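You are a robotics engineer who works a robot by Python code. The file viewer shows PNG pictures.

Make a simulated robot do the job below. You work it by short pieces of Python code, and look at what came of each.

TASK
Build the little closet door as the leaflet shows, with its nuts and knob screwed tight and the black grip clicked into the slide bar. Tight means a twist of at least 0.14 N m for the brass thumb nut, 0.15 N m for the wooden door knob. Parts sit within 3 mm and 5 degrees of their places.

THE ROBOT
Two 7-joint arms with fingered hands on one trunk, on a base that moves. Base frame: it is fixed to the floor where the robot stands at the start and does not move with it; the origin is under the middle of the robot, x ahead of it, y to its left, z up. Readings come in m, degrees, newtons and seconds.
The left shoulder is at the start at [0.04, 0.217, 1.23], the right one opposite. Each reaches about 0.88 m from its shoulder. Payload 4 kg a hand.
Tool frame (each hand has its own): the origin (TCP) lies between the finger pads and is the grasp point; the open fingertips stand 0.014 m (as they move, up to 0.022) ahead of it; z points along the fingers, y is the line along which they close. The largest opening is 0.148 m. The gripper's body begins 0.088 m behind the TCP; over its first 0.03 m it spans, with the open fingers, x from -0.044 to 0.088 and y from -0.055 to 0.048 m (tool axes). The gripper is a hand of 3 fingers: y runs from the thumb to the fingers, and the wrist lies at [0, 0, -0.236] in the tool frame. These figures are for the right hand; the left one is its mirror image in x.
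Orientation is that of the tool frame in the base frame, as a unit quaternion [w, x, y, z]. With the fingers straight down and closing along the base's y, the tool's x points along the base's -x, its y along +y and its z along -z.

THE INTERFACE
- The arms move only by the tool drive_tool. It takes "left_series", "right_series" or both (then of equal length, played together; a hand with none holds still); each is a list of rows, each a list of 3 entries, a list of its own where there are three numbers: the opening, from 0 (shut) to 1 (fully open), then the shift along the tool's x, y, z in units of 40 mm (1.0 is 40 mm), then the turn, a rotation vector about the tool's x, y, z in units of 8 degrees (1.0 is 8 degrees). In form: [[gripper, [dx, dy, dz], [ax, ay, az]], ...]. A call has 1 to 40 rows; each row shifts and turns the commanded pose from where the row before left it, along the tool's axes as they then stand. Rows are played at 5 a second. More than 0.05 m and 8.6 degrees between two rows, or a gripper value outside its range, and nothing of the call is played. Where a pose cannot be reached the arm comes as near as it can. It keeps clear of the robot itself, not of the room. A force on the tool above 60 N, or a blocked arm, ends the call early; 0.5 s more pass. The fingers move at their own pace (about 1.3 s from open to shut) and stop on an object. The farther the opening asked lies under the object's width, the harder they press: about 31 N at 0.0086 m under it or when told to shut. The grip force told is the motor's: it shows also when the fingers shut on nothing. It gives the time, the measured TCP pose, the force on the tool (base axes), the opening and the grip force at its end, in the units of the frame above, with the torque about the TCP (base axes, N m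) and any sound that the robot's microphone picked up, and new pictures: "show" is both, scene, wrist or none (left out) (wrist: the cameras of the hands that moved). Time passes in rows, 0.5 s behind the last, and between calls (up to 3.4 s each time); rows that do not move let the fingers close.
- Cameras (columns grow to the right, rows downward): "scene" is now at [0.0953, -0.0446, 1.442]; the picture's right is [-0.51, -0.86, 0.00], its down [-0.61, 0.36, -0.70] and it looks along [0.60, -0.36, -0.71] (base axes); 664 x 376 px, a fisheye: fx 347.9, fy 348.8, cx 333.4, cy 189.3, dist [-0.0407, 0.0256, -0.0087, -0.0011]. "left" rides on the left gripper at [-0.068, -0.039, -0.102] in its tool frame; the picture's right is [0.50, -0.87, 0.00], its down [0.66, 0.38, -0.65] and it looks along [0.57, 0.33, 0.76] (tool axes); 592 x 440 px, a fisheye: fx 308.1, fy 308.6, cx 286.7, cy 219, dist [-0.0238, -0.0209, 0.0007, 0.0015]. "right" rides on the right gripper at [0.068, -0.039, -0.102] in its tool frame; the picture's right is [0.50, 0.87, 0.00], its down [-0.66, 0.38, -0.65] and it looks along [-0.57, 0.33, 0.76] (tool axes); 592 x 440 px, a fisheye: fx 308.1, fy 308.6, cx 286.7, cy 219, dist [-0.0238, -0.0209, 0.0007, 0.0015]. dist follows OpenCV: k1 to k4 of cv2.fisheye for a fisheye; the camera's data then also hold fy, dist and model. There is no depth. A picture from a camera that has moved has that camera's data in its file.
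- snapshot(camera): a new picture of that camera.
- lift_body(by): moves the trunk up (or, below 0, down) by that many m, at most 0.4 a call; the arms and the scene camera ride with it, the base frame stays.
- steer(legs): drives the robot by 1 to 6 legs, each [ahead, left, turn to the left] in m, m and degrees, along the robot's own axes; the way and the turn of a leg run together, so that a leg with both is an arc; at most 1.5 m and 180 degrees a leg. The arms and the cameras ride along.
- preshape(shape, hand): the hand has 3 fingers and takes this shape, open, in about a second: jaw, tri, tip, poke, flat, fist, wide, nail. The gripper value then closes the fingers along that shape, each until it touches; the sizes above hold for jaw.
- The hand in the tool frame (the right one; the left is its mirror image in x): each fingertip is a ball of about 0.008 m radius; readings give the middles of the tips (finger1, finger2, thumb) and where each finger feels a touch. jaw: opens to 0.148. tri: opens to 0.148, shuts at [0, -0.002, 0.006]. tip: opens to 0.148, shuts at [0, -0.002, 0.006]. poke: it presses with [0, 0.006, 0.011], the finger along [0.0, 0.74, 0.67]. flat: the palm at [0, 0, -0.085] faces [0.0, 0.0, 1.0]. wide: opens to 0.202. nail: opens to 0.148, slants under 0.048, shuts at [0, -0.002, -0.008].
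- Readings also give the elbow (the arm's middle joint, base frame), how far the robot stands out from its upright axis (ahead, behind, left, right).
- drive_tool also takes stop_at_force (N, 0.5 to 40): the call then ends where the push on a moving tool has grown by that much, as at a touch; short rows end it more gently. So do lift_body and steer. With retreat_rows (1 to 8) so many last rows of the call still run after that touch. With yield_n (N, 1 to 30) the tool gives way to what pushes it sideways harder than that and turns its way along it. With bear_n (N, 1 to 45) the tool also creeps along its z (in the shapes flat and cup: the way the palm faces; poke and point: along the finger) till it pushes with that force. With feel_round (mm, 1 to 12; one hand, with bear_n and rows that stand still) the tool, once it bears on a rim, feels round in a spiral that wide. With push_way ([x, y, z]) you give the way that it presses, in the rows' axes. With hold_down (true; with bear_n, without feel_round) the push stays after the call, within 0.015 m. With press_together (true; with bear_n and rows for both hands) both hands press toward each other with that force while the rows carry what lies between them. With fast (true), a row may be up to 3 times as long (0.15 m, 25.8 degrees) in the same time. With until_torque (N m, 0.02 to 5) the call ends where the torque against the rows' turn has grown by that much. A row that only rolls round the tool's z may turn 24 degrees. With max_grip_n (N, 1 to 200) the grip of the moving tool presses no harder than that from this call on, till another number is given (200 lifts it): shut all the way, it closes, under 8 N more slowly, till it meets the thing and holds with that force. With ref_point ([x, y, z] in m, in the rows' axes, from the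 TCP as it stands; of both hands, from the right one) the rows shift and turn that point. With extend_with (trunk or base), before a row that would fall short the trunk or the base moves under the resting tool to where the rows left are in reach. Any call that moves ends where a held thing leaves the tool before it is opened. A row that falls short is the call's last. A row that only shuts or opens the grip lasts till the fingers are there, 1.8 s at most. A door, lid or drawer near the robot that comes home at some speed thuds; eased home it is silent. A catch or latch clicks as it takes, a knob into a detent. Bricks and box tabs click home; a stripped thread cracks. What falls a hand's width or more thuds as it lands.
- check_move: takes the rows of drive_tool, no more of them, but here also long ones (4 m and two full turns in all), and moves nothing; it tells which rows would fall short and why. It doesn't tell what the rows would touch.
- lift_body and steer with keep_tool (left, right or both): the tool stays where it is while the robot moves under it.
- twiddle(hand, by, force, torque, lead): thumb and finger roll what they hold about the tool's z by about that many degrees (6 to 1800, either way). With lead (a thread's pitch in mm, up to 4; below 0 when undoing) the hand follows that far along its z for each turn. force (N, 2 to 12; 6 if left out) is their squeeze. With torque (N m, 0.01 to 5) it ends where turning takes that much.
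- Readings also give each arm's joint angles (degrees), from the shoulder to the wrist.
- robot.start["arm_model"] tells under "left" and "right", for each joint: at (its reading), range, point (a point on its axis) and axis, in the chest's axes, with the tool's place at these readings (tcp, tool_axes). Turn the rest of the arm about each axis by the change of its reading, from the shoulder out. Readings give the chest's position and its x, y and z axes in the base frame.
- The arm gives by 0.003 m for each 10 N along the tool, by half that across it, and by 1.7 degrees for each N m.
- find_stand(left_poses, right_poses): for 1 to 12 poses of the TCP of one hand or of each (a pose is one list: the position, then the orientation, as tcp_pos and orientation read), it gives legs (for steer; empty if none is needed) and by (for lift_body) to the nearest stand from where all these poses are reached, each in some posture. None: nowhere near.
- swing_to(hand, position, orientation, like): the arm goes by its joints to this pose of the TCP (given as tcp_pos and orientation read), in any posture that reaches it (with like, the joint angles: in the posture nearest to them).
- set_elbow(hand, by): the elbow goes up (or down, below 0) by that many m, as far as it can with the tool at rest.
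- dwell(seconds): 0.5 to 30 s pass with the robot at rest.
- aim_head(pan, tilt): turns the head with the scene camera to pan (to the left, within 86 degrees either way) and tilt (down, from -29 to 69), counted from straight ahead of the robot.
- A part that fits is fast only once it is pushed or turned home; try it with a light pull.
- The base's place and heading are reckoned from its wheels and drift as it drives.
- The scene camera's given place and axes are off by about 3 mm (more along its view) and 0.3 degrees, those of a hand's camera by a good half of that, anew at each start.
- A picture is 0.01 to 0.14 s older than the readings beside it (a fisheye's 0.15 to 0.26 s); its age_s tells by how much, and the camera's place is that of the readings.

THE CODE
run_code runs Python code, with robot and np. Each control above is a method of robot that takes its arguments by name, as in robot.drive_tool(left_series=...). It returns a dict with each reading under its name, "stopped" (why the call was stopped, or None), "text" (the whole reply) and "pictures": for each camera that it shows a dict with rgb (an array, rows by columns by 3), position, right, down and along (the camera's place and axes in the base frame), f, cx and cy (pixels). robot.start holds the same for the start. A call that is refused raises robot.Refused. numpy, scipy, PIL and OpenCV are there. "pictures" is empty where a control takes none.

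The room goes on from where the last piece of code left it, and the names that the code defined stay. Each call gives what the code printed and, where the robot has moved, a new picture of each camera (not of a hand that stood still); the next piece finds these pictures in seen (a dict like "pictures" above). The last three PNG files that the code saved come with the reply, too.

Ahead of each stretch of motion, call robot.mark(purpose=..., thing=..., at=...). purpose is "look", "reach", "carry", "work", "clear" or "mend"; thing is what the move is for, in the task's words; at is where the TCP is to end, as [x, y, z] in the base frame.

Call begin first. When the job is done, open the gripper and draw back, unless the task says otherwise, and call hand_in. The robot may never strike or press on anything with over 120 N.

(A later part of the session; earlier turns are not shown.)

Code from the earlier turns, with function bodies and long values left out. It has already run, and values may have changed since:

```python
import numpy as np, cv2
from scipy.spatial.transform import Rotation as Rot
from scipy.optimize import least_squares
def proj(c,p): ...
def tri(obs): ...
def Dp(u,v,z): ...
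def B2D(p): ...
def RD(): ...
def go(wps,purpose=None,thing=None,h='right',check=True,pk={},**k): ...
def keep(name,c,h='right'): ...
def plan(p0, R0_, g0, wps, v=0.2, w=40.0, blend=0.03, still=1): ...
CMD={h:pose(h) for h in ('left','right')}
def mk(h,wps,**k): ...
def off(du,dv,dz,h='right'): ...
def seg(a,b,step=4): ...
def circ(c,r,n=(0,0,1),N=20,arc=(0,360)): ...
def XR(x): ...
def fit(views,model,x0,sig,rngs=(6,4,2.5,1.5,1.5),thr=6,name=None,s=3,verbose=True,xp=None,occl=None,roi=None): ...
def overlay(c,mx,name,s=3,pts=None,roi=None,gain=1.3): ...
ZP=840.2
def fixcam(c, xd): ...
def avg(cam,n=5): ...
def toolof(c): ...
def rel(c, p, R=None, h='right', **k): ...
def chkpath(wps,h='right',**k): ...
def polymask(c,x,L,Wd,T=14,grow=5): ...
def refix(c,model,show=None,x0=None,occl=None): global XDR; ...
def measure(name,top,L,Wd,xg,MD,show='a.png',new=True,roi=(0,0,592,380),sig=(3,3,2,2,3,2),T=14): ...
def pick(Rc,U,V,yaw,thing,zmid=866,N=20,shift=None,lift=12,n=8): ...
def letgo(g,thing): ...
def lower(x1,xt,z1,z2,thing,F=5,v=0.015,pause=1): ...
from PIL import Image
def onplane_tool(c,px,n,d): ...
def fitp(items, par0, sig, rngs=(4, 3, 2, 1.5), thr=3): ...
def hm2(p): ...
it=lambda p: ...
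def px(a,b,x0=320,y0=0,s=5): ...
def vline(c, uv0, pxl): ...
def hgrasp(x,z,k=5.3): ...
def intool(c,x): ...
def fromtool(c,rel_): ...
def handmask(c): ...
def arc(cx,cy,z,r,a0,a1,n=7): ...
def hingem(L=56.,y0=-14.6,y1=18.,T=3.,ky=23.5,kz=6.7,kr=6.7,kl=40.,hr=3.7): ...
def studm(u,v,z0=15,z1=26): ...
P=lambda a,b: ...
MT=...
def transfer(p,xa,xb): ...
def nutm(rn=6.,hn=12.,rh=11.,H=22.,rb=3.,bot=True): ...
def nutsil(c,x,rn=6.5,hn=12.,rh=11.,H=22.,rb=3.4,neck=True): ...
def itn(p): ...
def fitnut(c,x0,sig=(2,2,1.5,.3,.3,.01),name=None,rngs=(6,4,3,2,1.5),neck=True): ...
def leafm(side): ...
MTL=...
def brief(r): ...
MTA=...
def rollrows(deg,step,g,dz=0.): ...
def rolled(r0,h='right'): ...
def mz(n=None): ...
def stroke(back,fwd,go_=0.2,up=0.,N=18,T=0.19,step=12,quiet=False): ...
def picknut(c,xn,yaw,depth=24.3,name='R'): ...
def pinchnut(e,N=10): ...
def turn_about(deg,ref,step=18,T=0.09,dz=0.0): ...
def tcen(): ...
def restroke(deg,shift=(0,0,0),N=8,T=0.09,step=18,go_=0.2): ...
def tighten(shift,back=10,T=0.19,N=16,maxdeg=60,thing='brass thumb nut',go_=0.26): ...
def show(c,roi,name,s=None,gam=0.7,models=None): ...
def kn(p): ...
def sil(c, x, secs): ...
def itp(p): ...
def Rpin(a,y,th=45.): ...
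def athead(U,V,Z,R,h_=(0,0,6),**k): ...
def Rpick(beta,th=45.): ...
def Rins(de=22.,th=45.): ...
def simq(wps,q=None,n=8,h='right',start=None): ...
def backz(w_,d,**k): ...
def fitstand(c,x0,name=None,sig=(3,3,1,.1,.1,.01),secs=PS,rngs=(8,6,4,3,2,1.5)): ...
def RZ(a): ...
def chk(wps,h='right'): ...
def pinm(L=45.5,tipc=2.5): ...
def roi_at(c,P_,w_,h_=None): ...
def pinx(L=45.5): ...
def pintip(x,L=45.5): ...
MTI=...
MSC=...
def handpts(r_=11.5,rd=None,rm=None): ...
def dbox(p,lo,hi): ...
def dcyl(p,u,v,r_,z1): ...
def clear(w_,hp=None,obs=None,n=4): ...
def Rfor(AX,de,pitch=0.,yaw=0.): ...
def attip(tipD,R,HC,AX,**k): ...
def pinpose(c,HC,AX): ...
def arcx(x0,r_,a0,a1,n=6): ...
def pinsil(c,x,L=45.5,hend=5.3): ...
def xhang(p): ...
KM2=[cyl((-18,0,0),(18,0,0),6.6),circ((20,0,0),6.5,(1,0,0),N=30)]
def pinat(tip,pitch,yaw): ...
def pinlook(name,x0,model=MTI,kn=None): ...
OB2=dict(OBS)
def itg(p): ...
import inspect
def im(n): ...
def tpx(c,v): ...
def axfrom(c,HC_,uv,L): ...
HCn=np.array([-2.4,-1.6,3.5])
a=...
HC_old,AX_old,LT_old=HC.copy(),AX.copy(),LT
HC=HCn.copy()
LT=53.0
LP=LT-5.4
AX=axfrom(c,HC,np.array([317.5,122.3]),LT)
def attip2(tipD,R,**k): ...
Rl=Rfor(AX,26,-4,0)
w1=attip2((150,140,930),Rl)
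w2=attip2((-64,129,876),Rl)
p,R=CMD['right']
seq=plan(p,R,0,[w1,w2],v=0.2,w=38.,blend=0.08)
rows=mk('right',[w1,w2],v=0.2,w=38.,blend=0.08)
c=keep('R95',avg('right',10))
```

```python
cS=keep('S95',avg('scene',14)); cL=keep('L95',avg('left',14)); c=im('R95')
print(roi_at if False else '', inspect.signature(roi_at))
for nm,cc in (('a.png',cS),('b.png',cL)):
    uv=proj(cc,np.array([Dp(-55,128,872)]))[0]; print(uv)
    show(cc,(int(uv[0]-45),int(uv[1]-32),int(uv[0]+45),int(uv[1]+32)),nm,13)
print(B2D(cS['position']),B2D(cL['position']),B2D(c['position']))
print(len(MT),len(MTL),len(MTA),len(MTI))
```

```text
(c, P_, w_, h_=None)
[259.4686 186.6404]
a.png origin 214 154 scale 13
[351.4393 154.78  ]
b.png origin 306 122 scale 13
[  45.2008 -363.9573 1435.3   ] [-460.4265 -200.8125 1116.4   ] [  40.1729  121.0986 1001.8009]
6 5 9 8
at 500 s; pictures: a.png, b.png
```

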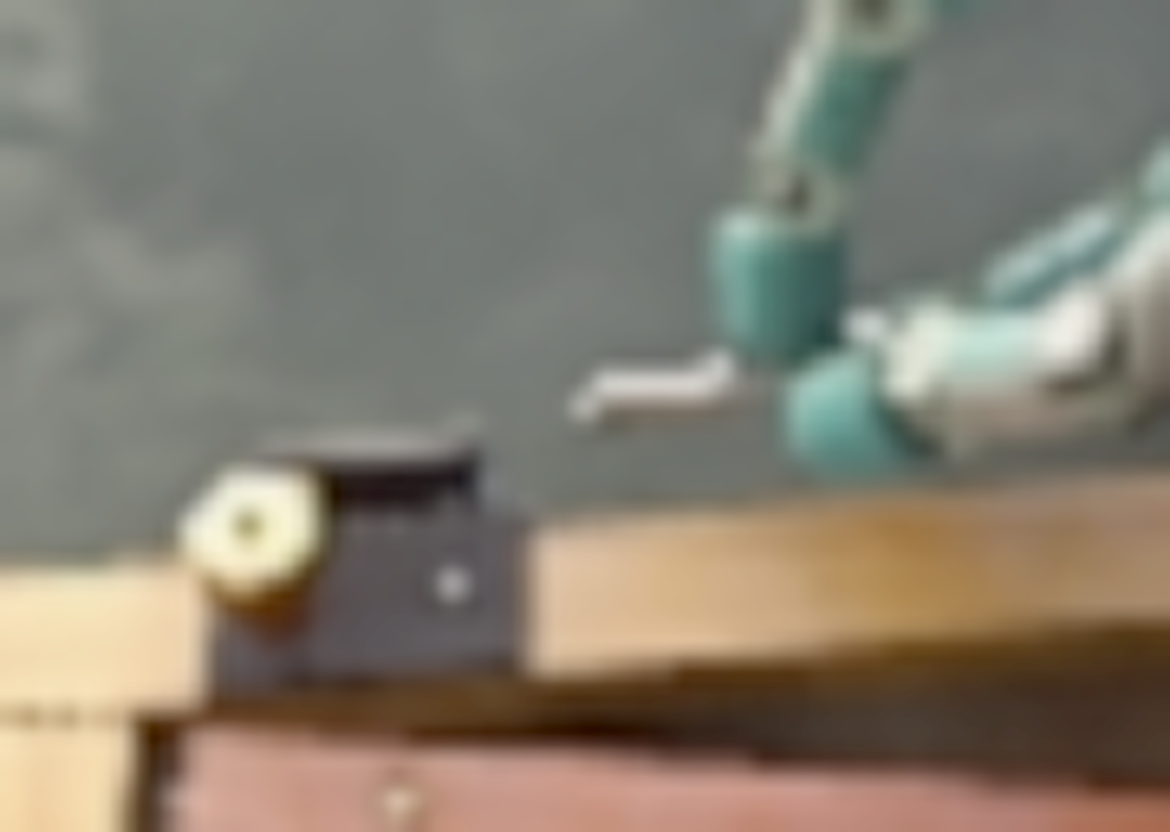

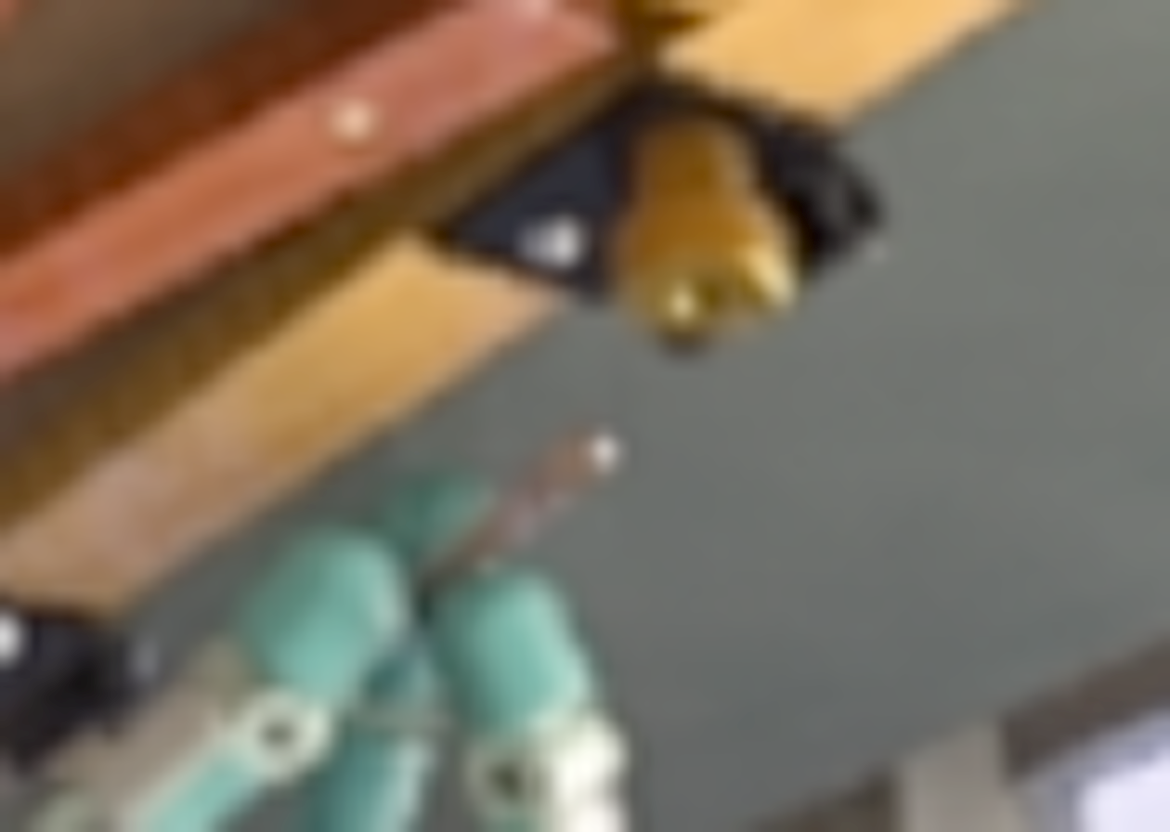

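```python
def pm(m):
    for e in m: print(' ',e[0],*[np.round(a,1) if isinstance(a,(np.ndarray,float)) else a for a in e[1:]])
print('MTA'); pm(MTA); print('MTI'); pm(MTI); print('KM2'); pm(KM2); print('MSC',len(MSC))
```

```text
MTA
  s [-62.  90.  14.] [-20.  90.  14.] 2
  s [-62. 120.  14.] [-20. 120.  14.] 2
  s [-135.   40.   14.] [-135.   75.   14.] 2
  s [-180.  -20.   14.] [-180.   70.   14.] 3
  c [-157.5   55.    14. ] 2.6 [0. 0. 1.] 20 (0, 360)
  c [-157.5  -55.    14. ] 2.6 [0. 0. 1.] 20 (0, 360)
  c [-110.    0.   14.] 2.6 [0. 0. 1.] 20 (0, 360)
  c [-88.3 -67.2  14. ] 2.6 [0. 0. 1.] 20 (0, 360)
  c [-88.3  67.2  14. ] 2.6 [0. 0. 1.] 20 (0, 360)
MTI
  s [127. 120.  14.] [150. 120.  14.] 2
  s [127.  90.  14.] [165.  90.  14.] 2
  s [135.  20.  14.] [135.  85.  14.] 3
  s [180. -60.  14.] [180.  50.  14.] 4
  c [157.5  55.   14. ] 2.6 [0. 0. 1.] 20 (0, 360)
  c [88.3 32.8 14. ] 2.6 [0. 0. 1.] 20 (0, 360)
  c [110.   0.  14.] 2.6 [0. 0. 1.] 20 (0, 360)
  c [ 88.3 -32.8  14. ] 2.6 [0. 0. 1.] 20 (0, 360)
KM2
  y [-18.   0.   0.] [18.  0.  0.] 6.6 2
  c [20.  0.  0.] 6.5 [1. 0. 0.] 30 (0, 360)
MSC 9
at 500 s; pictures: none, as the robot has not moved
```

```python
MLI=[seg((-64,120,14),(-35,120,14),2),seg((-64,90,14),(-10,90,14),2),seg((-150,120,14),(-127,120,14),2),seg((-135,20,14),(-135,85,14),3),seg((-180,30,14),(-180,110,14),4),
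     circ((-157.5,55,14),2.6),circ((-110,0,14),2.6),circ((-88.3,67.2,14),2.6),circ((-88.3,-67.2,14),2.6),circ((88.3,32.8,14),2.6)]
c=im('R95'); x00=np.r_[0,0,ZP,0,0,0]
xd=fit(c,MLI,x00,[4,4,3,.4,.4,.4],rngs=(8,6,4,3,2,1.5),name='a.png'); cf=fixcam(c,xd)
xs=fit(cS,MSC,x00,[4,4,3,.4,.4,.4],rngs=(4,3,2,1.5,1.5),name='b.png'); cSf=fixcam(cS,xs)
xl=fit(cL,MTA,x00,[4,4,3,.4,.4,.4],rngs=(4,3,2,1.5,1.5),name='c.png'); cLf=fixcam(cL,xl)
```

```text
fit [ -1.74   0.39 842.44   0.02   0.1    0.5 ] sd [0.12 0.1  0.19 0.09 0.1  0.06] n 184 med 0.2
fit [  0.71  -2.13 846.24   0.18   0.36   0.36] sd [0.18 0.3  0.43 0.12 0.2  0.12] n 299 med 0.17
fit [  1.18  -1.35 841.48   0.42  -0.14   0.18] sd [1.29 0.93 0.88 0.17 0.25 0.2 ] n 183 med 0.25
at 500 s; pictures: a.png, b.png, c.png
```

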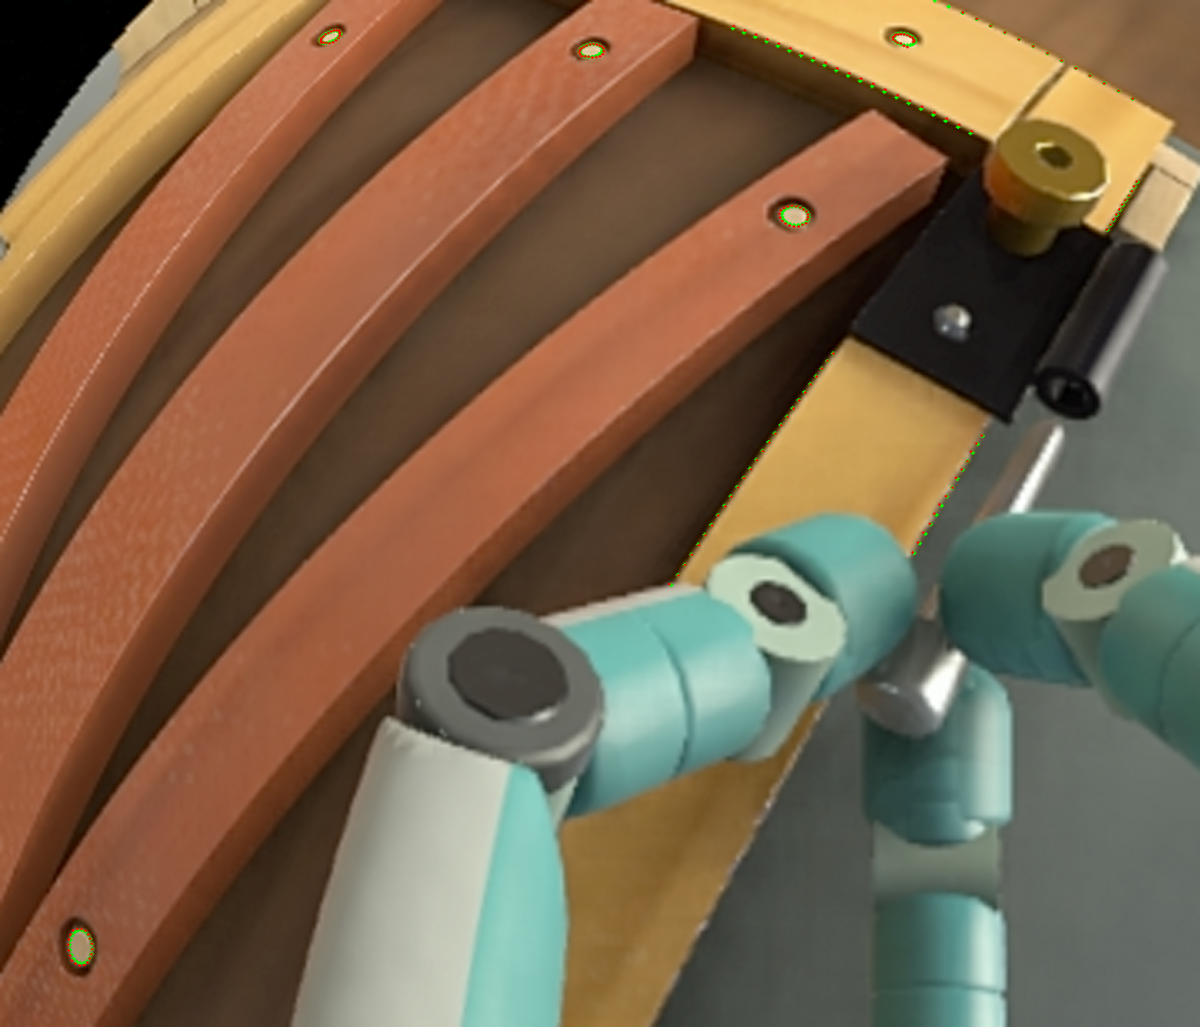

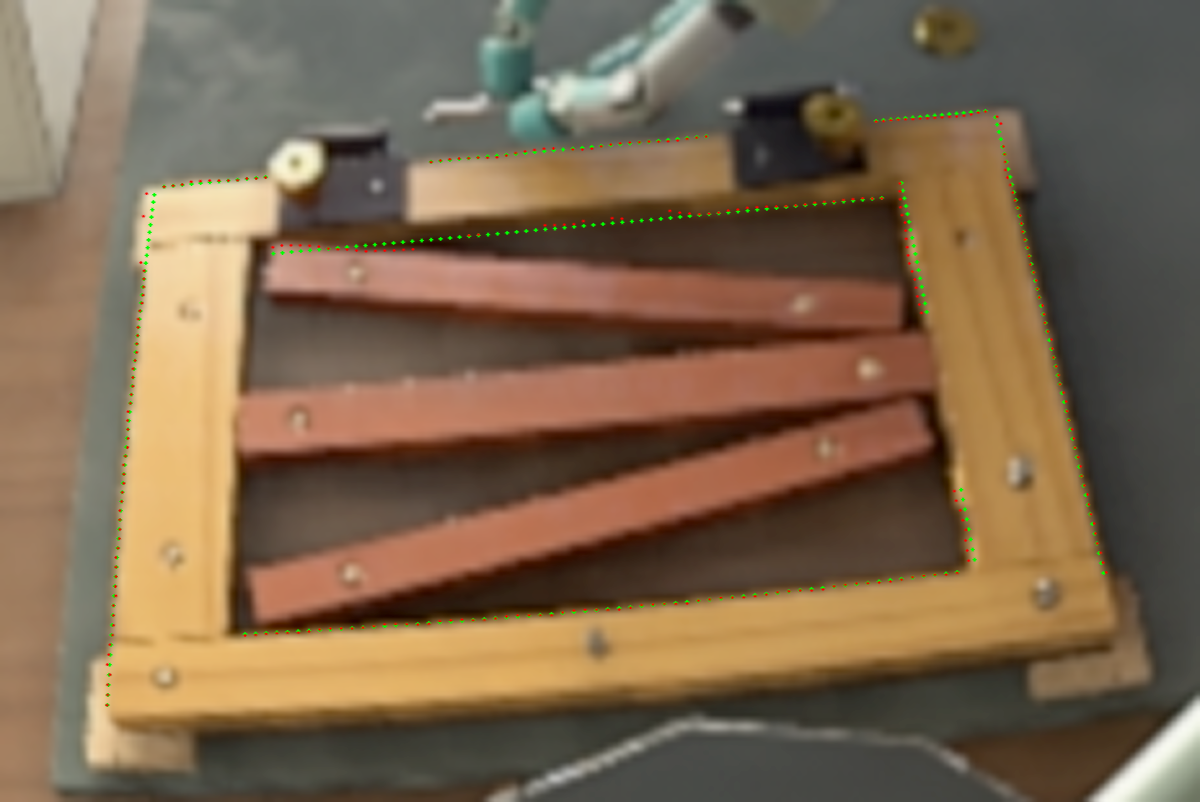

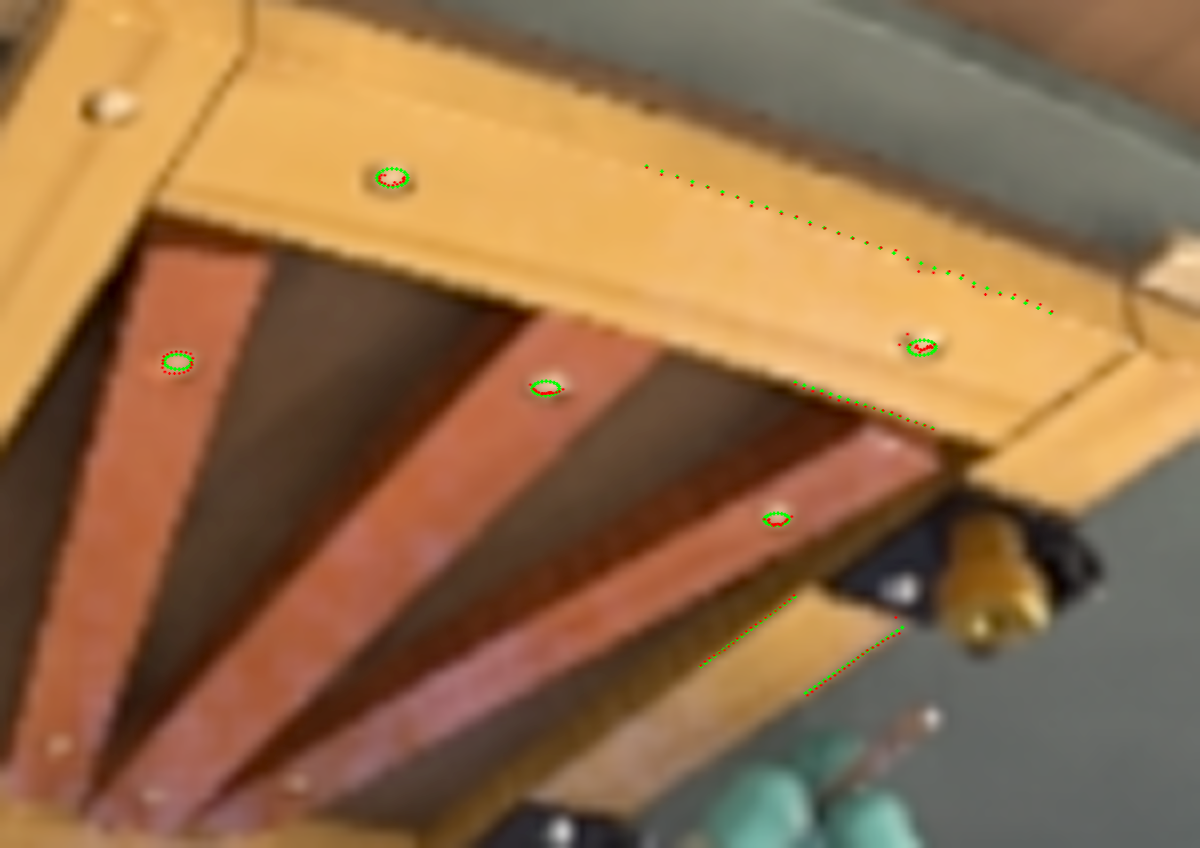

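```python
kn=fit(cf,KM2,np.r_[-96,128.5,860.7,0,0,0],[2,2,0.2,.01,.1,3],rngs=(6,4,3,2,1.5),thr=4)
print('mouth',kn[:3]+XR(kn)@[20,0,0])
tS=px(575,402,214,154,13); tL=px(603,450,306,122,13); tR=px(522,524,230,40,6); print(tS,tL,tR)
for ob in ([(cf,*tR),(cSf,*tS)],[(cf,*tR),(cLf,*tL)],[(cf,*tR),(cSf,*tS),(cLf,*tL)]):
    p_,e_=tri(ob); print(B2D(p_).round(1),e_)
HCb=np.array([-1.8,-1.2,3.0])
for L in (51.75,53):
    a=axfrom(c,HCb,np.array(tR),L); xa=pinpose(cf,HCb,a); print(L,a.round(3),xa.round(1),pintip(xa,L-5.4).round(1))
print(tpx(c,HCb-5.3*a))
overlay(cf,[(pinsil(cf,xa,LP),xa),(KM2,kn)],'a.png',roi=(250,65,370,230),gain=1.6)
```

```text
fit [-95.57 128.42 860.63  -0.     0.01   0.57] sd [0.22 0.1  0.2  0.01 0.1  0.39] n 66 med 0.36
mouth [-75.572  128.6152 860.6299]
(257.7692307692308, 184.46153846153845) (351.9230769230769, 156.15384615384616) (316.5833333333333, 126.91666666666667)
[-57.1 128.7 874.7] [np.float64(0.44), np.float64(0.11)]
[-57.7 128.8 873.7] [np.float64(0.36), np.float64(0.1)]
[-57.5 129.  873.9] [np.float64(0.75), np.float64(0.21), np.float64(0.15)]
51.75 [0.454 0.192 0.87 ] [ -7.4 128.2 878.6   0.   -6.9  -0.6] [-58.7 128.7 872.3]
53 [0.434 0.197 0.879] [ -7.4 128.2 878.6   0.   -8.2  -0.7] [-59.8 128.8 871. ]
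[270.323  212.4374]
at 500 s; pictures: a.png
```

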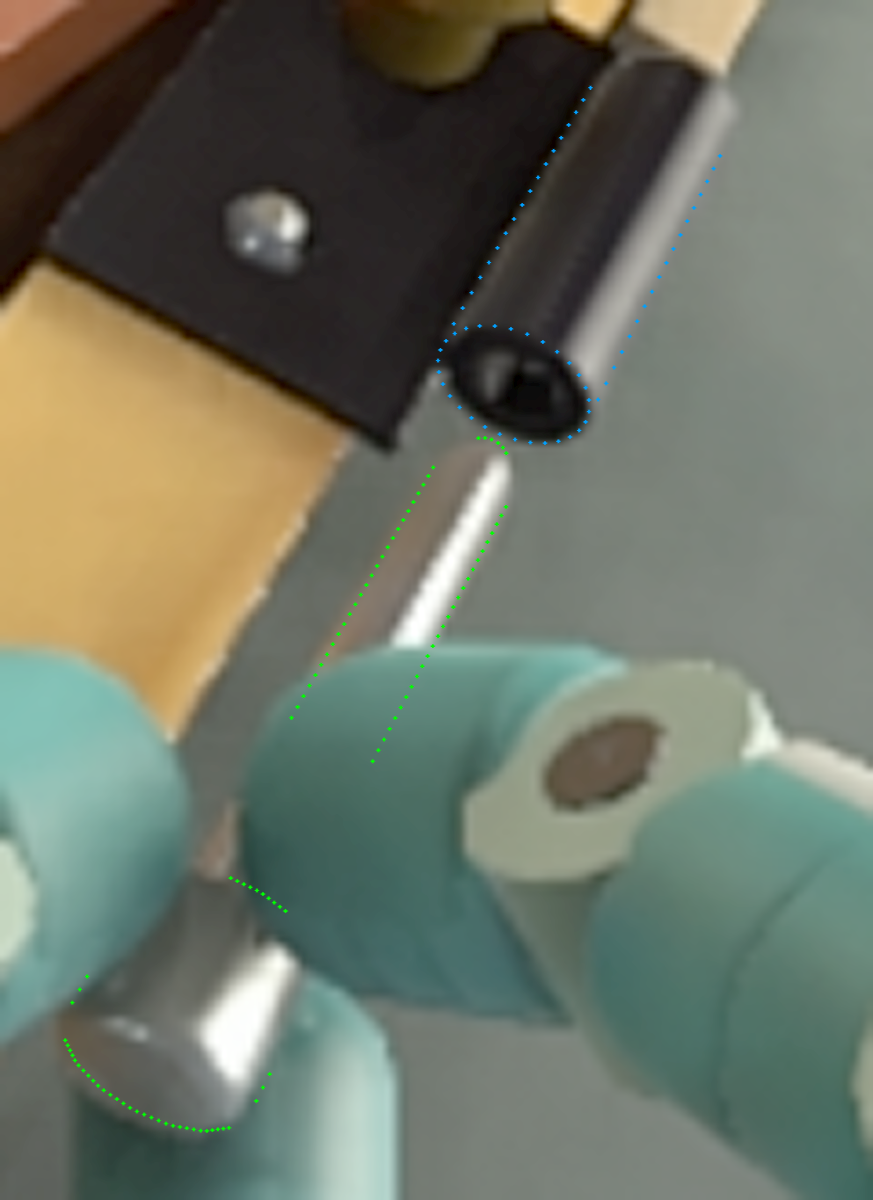

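```python
for n in ['R85','R86','R87','R88']:
    cc=im(n); x_=fit(cc,MTI,x00,[4,4,3,.4,.4,.4],rngs=(8,6,4,3,2,1.5),verbose=False); ccf=fixcam(cc,x_)
    k_=fit(ccf,KM2,np.r_[95,128.5,860.7,0,0,0],[2,2,0.2,.01,.1,3],rngs=(6,4,3,2,1.5),thr=4,verbose=False)
    xa_=pinpose(ccf,HC_old,AX_old); print(n,x_.round(1),'TCP',B2D(toolof(ccf)[0]).round(1),'head',xa_.round(1),'tip',pintip(xa_,LT_old-5.4).round(1),'mouth',(k_[:3]+XR(k_)@[20,0,0]).round(1),k_[5].round(1))
print('now TCP',B2D(toolof(cf)[0]).round(1))
```

```text
R85 [ -2.7  -1.  840.6  -0.4  -0.    0.6] TCP [166.9 133.8 864.8] head [165.4 131.8 862.5   0.   -6.9   2. ] tip [113.1 130.  856.2] mouth [113.  130.  860.7] 2.8
R86 [ -2.4  -1.4 840.4  -0.6   0.2   0.7] TCP [166.7 134.5 866.8] head [165.1 132.4 864.6   0.   -4.1   2.1] tip [112.5 130.5 860.8] mouth [112.6 130.1 860.7] 3.0
R87 [ -4.3  -0.7 840.3  -0.5  -0.    0.5] TCP [151.5 133.  866.2] head [149.9 131.  864.    0.   -3.9   2.1] tip [ 97.3 129.1 860.4] mouth [112.9 130.  860.7] 3.5
R88 [ -3.2  -1.3 840.2  -0.3   0.1   0.6] TCP [142.2 133.1 864.1] head [140.6 131.  861.9   0.   -3.9   2.1] tip [ 88.  129.1 858.3] mouth [115.1 130.  860.7] 4.2
now TCP [ -6.1 130.1 881.5]
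at 500 s; pictures: none, as the robot has not moved
```

```python
HC=HCb.copy(); LT=51.9; LP=LT-5.4; AX=axfrom(c,HC,np.array(tR),LT); print(AX)
Rl2=Rfor(AX,26,-4.5,0.4)
wA=attip2((-73.2,128.6,860.9),Rl2)
for tip in ((-73.2,128.6,860.9),(-90,128.5,860.2),(-99,128.4,858.6)):
    w_=attip2(tip,Rl2); print(B2D(w_['p']).round(1),clear(w_,handpts(12),OB2,5))
print(np.degrees(Rot.from_matrix(RD().T@Rl2@toolof(cf)[1].T@RD()).as_rotvec()))
wr=rel(cf,wA['p'],Rl2); print(B2D(wr['p']),B2D(CMD['right'][0]))
chkpath([wr])
```

```text
[0.4517 0.193  0.8711]
[-20.1 130.8 867.9] [('th0/door', 2.5), ('f20/door', 5.9), ('f22/mat', 9.3), ('f21/mat', 9.5), ('f20/mat', 11.0)]
[-36.9 130.7 867.2] [('th0/door', 1.8), ('f20/door', 5.8), ('f22/mat', 8.6), ('f21/mat', 8.8), ('f20/mat', 10.3)]
[-45.9 130.6 865.6] [('th0/door', 0.2), ('f20/door', 5.7), ('f22/mat', 7.0), ('f21/mat', 7.2), ('f20/mat', 8.7)]
[2.8647 2.592  1.2822]
[-23.6635 131.2062 869.292 ] [ -9.6516 130.5427 882.8518]
every row is in reach
at 500 s; pictures: scene
```

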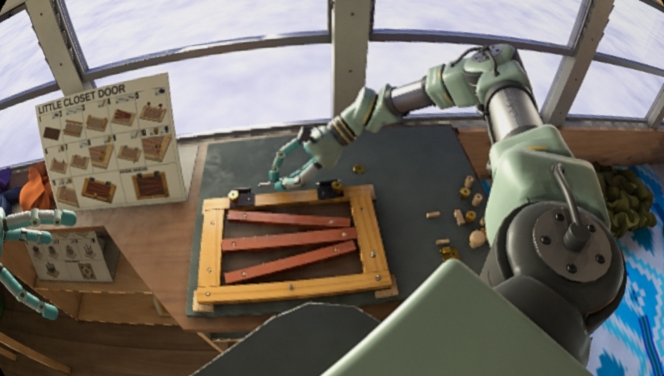

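```python
pt,Rt=toolof(ccf); print('first pin',clear(dict(p=pt,R=Rt),handpts(12),OB2,4))
for de in (14,20,23,26,30,36):
    R_=Rfor(AX,de,-4.5,0.4); w_=attip2((-99,128.4,858.6),R_); print(de,clear(w_,handpts(12),OB2,4),np.degrees(Rot.from_matrix(RD().T@R_@toolof(cf)[1].T@RD()).as_rotvec()).round(1))
```

```text
first pin [('th0/door', 0.5), ('f22/mat', 4.1), ('f20/jig', 4.2), ('f21/mat', 4.4)]
14 [('th0/door', -2.2), ('th1/door', 5.2), ('f20/door', 7.5), ('f10/kn-1', 8.7)] [14.8  2.6  2.5]
20 [('th0/door', -1.0), ('f20/door', 6.6), ('th1/door', 7.6), ('f10/kn-1', 8.7)] [8.8 2.6 1.9]
23 [('th0/door', -0.4), ('f20/door', 6.2), ('f21/mat', 8.7), ('f22/mat', 8.7)] [5.8 2.6 1.6]
26 [('th0/door', 0.2), ('f20/door', 5.7), ('f22/mat', 7.0), ('f21/mat', 7.2)] [2.9 2.6 1.3]
30 [('th0/door', 1.0), ('f22/mat', 4.8), ('f20/door', 5.0), ('f21/mat', 5.2)] [-1.1  2.6  0.9]
36 [('f22/mat', 1.6), ('th0/door', 2.1), ('f21/mat', 2.4), ('f20/door', 3.9)] [-7.1  2.6  0.3]
at 500 s; pictures: none, as the robot has not moved
```

```python
Rl2=Rfor(AX,29,-4.5,0.4); wA=attip2((-72.8,128.6,861.2),Rl2); wr=rel(cf,wA['p'],Rl2)
r=go([wr],'carry','hinge pin',pk=dict(v=0.03,still=2),stop_at_force=2.5)
def pinlook2(name,L=None):
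    global cf,c,xd,kn
    c=keep(name,avg('right',10)); xd=fit(c,MLI,xd,[4,4,3,.4,.4,.4],rngs=(8,6,4,3,2,1.5),verbose=False); cf=fixcam(c,xd)
    xa=pinpose(cf,HC,AX); print('door',xd.round(1),'TCP',B2D(toolof(cf)[0]).round(1),'pin',xa.round(1),'tip',pintip(xa,LP).round(1))
    print('mouth px',proj(cf,np.array([Dp(*(kn[:3]+XR(kn)@[20,0,0]))])).round(1),'tip px',tpx(c,HC+LT*AX).round(1))
    overlay(cf,[(pinsil(cf,xa,LP),xa),(KM2,kn)],'a.png',roi=(250,70,370,230),gain=1.6); show(c,(285,90,355,160),'b.png',14)
    return xa
xa=pinlook2('R96')
```

```text
right t=501.4 D=[-25.2 131.5 872.2] yaw=-79.27 lean=[-47.79 -14.23] gap=6.5 gf=7.5 Fuvz=[0.5 0.5 0.1] Muvz=[0.03 0.02 0.03] q=[76, 59, -116, 76, -16, 51, 150] elz=1.17
   tips [[7.2, 3.8, 5.8], [-10.4, 6.4, 7.0], [0.5, -11.9, 6.1]]
  | right_mean force: [0.53, 0.12, 0.02]
  | right_touch: [[0.005, 0.0008, 0.0054], [-0.0059, 0.0022, 0.0047], [-0.0009, -0.0074, 0.0056]]
door [ -0.7   0.4 841.4  -0.    0.2   0.5] TCP [-20.2 132.3 869.9] pin [-21.5 130.3 867.1   0.   -4.6   0. ] tip [-73.3 130.3 863. ]
mouth px [[313.9 124.9]] tip px [316.6 126.9]
b.png origin 285 90 scale 14
at 501 s; pictures: scene, right, a.png, b.png
```

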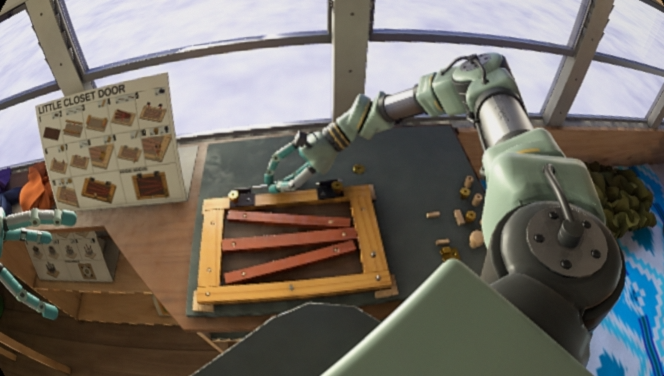

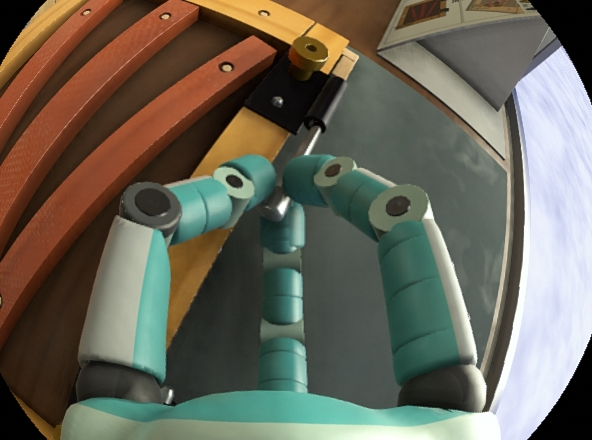

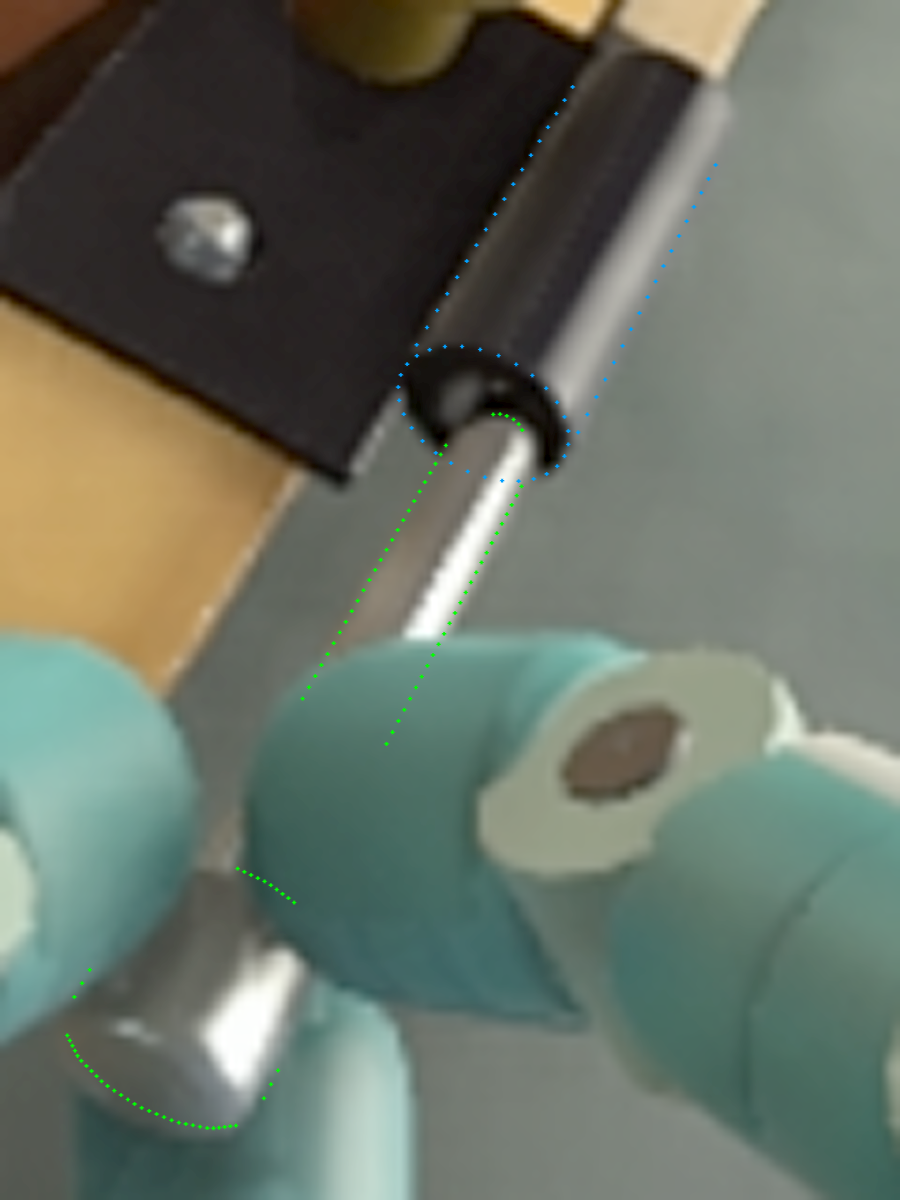

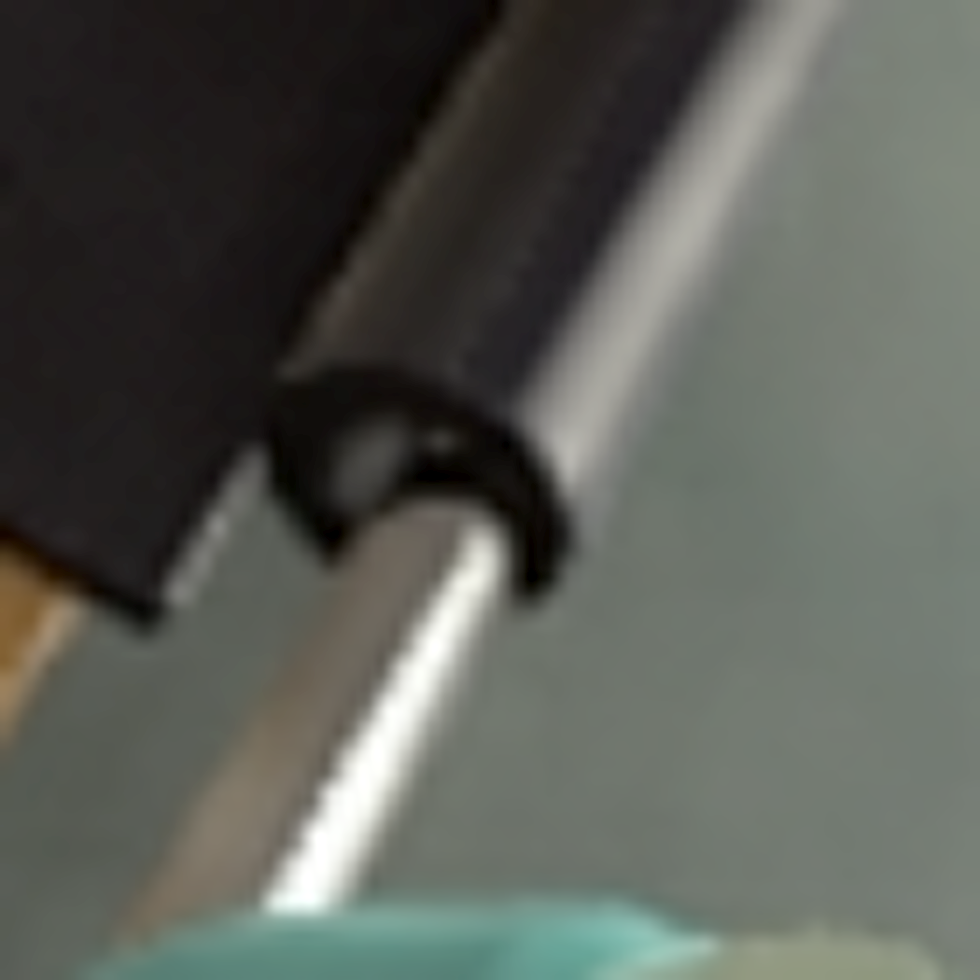

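```python
cS=keep('S96',avg('scene',16)); xs=fit(cS,MSC,xs,[4,4,3,.4,.4,.4],rngs=(3,2,1.5,1.5),verbose=False); cSf=fixcam(cS,xs)
def drawpts(cc,ptsD,name,half=(30,20),s=18,cen=None,gam=0.8):
    uv=proj(cc,np.array([Dp(*p) for p in ptsD])); u0=uv.mean(0) if cen is None else proj(cc,np.array([Dp(*cen)]))[0]
    x0,y0=int(u0[0]-half[0]),int(u0[1]-half[1]); x0=max(x0,0); y0=max(y0,0)
    I=cv2.resize(cc['rgb'][y0:y0+2*half[1],x0:x0+2*half[0]].astype(np.float32),None,fx=s,fy=s,interpolation=cv2.INTER_CUBIC); I=np.ascontiguousarray((255*(np.clip(I,0,255)/255)**gam).astype(np.uint8))
    for a in uv: cv2.circle(I,tuple((((a-[x0,y0]+.5)*s-.5)).round().astype(int).tolist()),3,(255,0,0),-1)
    Image.fromarray(I).save(name); print(name,'origin',x0,y0,'scale',s)
P_=[xa[:3]+XR(xa)@[-t,0,0] for t in (LT,45,38,31,24)]+[kn[:3]+XR(kn)@[t,0,0] for t in (20,10,0,-10)]
drawpts(cSf,P_,'a.png')
cS0=im('S95'); cS0f=fixcam(cS0,xs); xa0=pinpose(fixcam(im('R95'),np.r_[-1.74,0.39,842.44,0.02,0.1,0.5]),HC,AX)
drawpts(cS0f,[xa0[:3]+XR(xa0)@[-t,0,0] for t in (LT,45,38,31,24)]+P_[5:],'b.png')
```

```text
a.png origin 221 168 scale 18
b.png origin 224 166 scale 18
at 501 s; pictures: a.png, b.png
```

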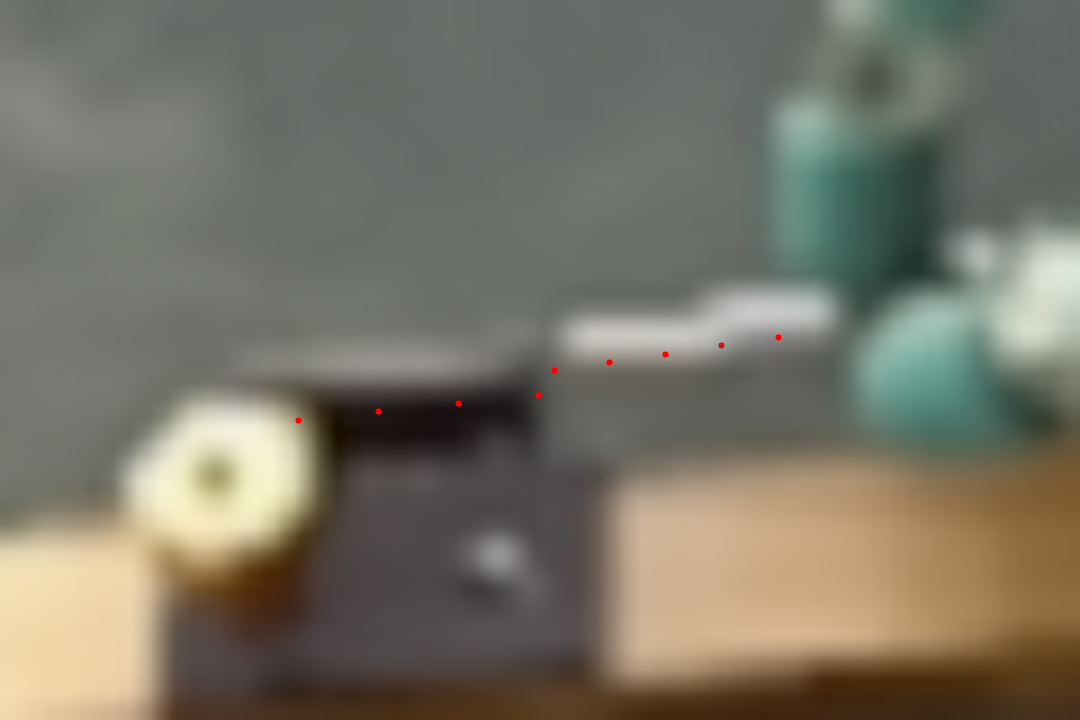

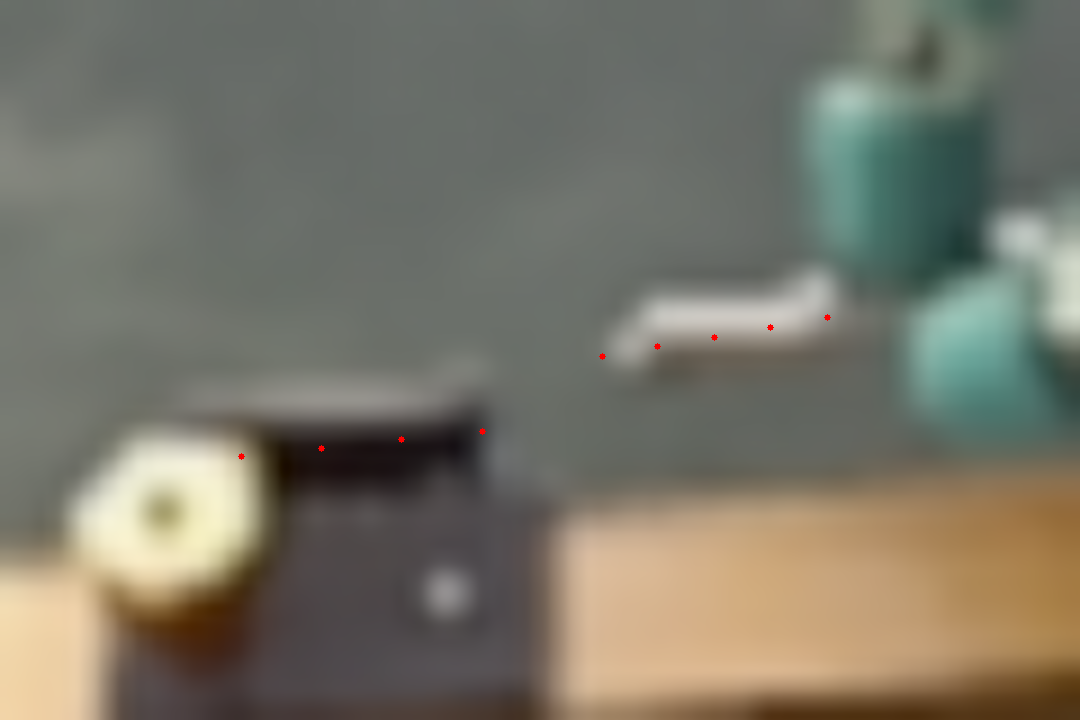

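```python
Rc=CMD['right'][1]
r=go([dict(p=off(-0.3,-1.6,-2.1),R=Rc),dict(p=off(-6,-1.7,-2.3),R=Rc)],'work','hinge pin',pk=dict(v=0.008,blend=0.001,still=2),stop_at_force=2.5)
xa=pinlook2('R97')
```

```text
right t=503.4 D=[-29.4 129.7 869.8] yaw=-79.08 lean=[-47.61 -14.66] gap=6.5 gf=7.7 Fuvz=[-0.4 -0.1 -0.7] Muvz=[ 0.05 -0.06  0.03] q=[76, 58, -116, 76, -16, 51, 150] elz=1.17
   tips [[7.2, 3.8, 5.8], [-10.8, 5.7, 6.7], [0.5, -11.9, 6.1]]
  | right_mean force: [-0.08, 0.01, -0.18]
  | right_touch: [[0.0037, 0.0004, 0.005], [-0.0061, 0.0013, 0.005], [-0.0007, -0.0072, 0.0044]]
door [ -2.9   1.2 840.7  -0.    0.2   0.6] TCP [-25.6 130.2 867.9] pin [-26.9 128.2 865.1   0.   -4.6   0.4] tip [-78.6 127.8 860.9]
mouth px [[315.5 131.8]] tip px [316.6 126.9]
b.png origin 285 90 scale 14
at 503 s; pictures: scene, right, a.png, b.png
```

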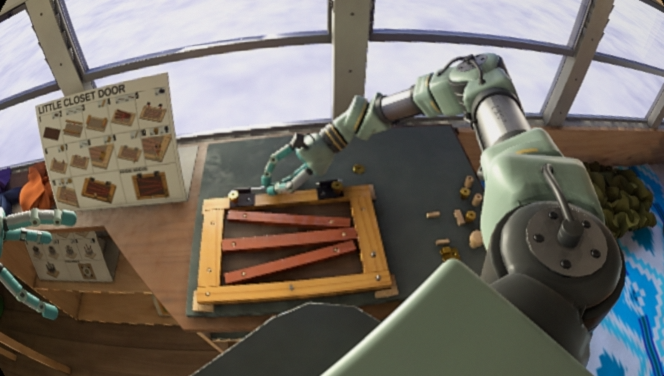

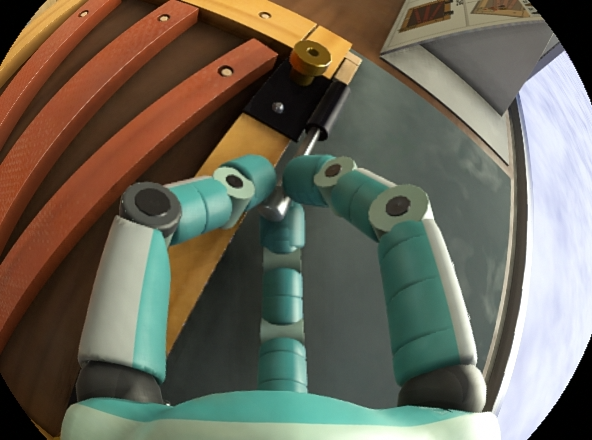

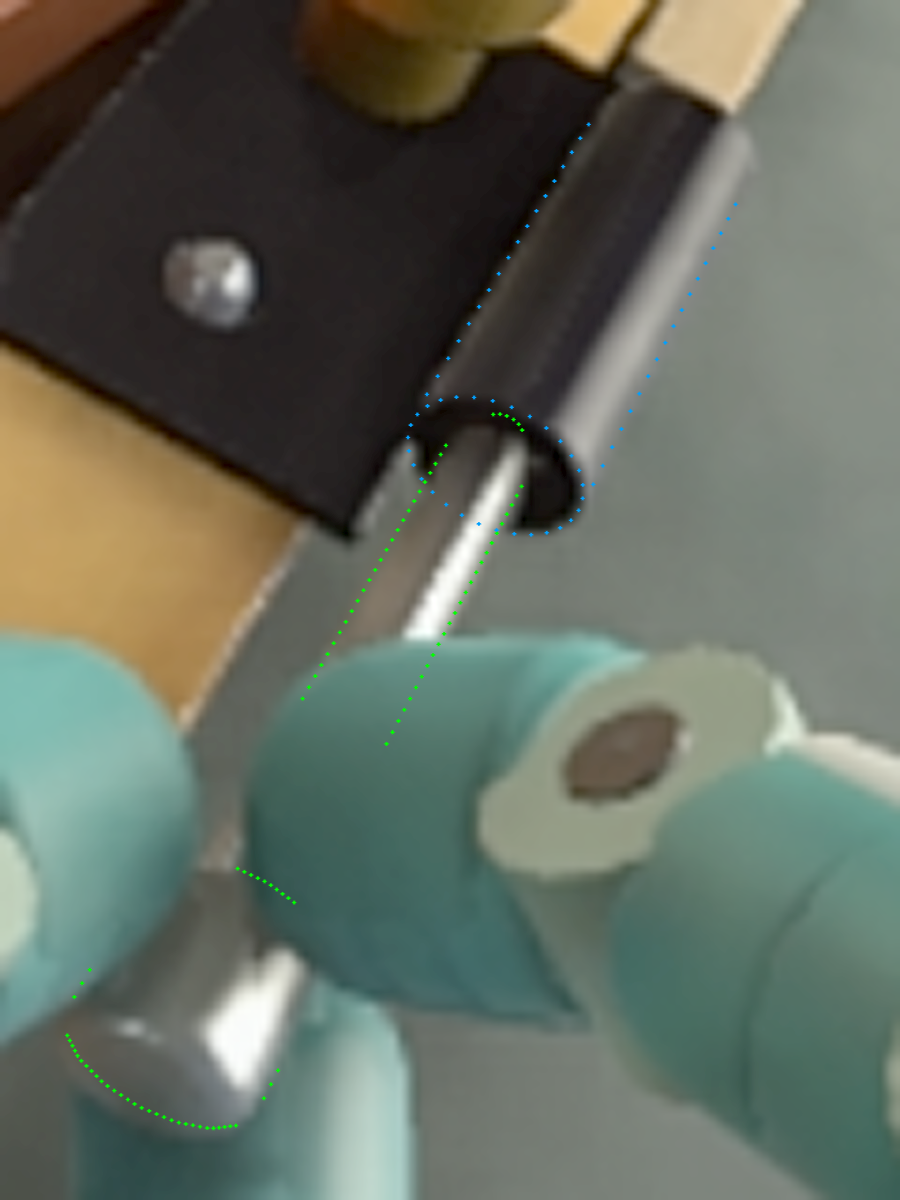

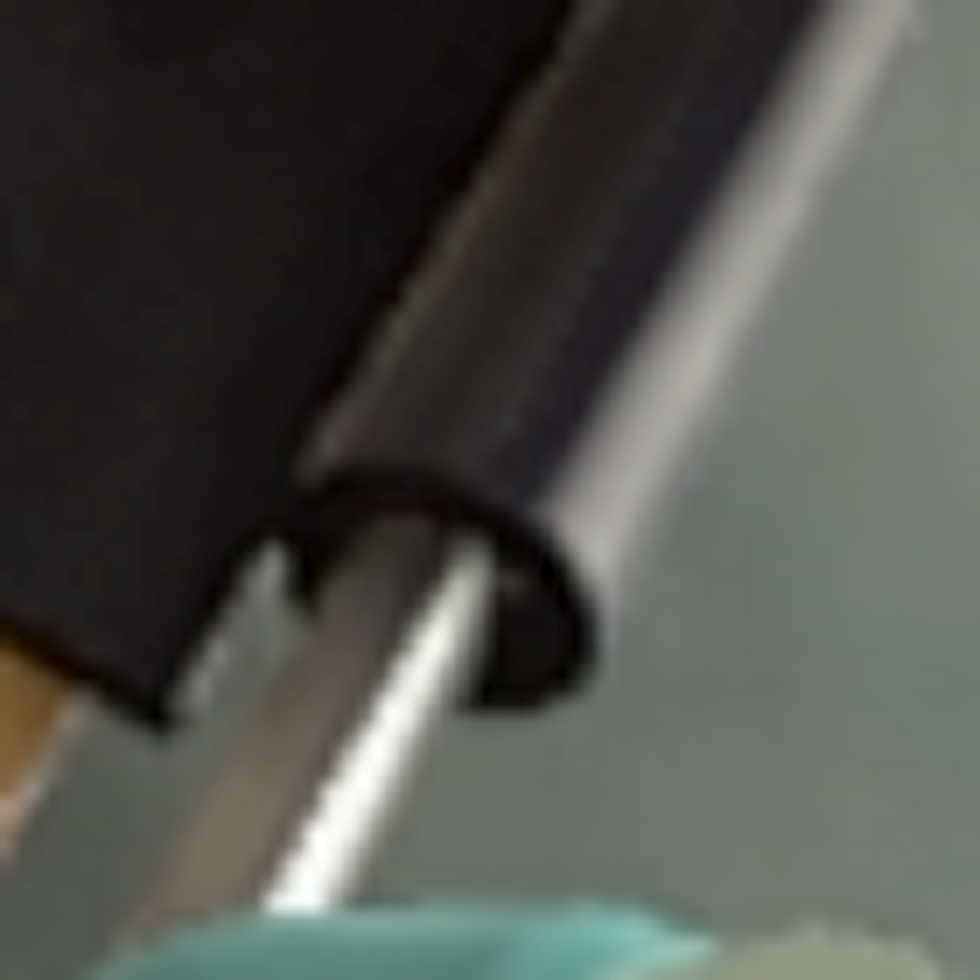

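```python
Rc=CMD['right'][1]
r=go([dict(p=off(-10,0.6,-1.6),R=Rc),dict(p=off(-21.5,0.7,-3.3),R=Rc)],'work','hinge pin',pk=dict(v=0.015,blend=0.003,still=1),stop_at_force=3)
xa=pinlook2('R98')
```

```text
right t=505.6 D=[-50.  131.2 867.3] yaw=-79.18 lean=[-47.56 -14.72] gap=6.3 gf=7.9 Fuvz=[ 2.5 -1.1 -1.1] Muvz=[-0.01 -0.01  0.02] q=[75, 55, -116, 74, -15, 50, 151] elz=1.16
   tips [[7.2, 3.8, 5.8], [-10.8, 5.7, 6.7], [0.5, -11.9, 6.1]]
  | right_touch: [[0.0041, 0.0012, 0.0064], [-0.0072, 0.002, 0.0058], [-0.0008, -0.0069, 0.0052]]
door [ -3.3   0.2 842.1  -0.1   0.2   0.6] TCP [-45.7 130.6 865.1] pin [-47.1 128.6 862.3   0.   -4.6   0.4] tip [-98.8 128.3 858.1]
mouth px [[301.  156.3]] tip px [316.6 126.9]
b.png origin 285 90 scale 14
at 506 s; pictures: scene, right, a.png, b.png
```

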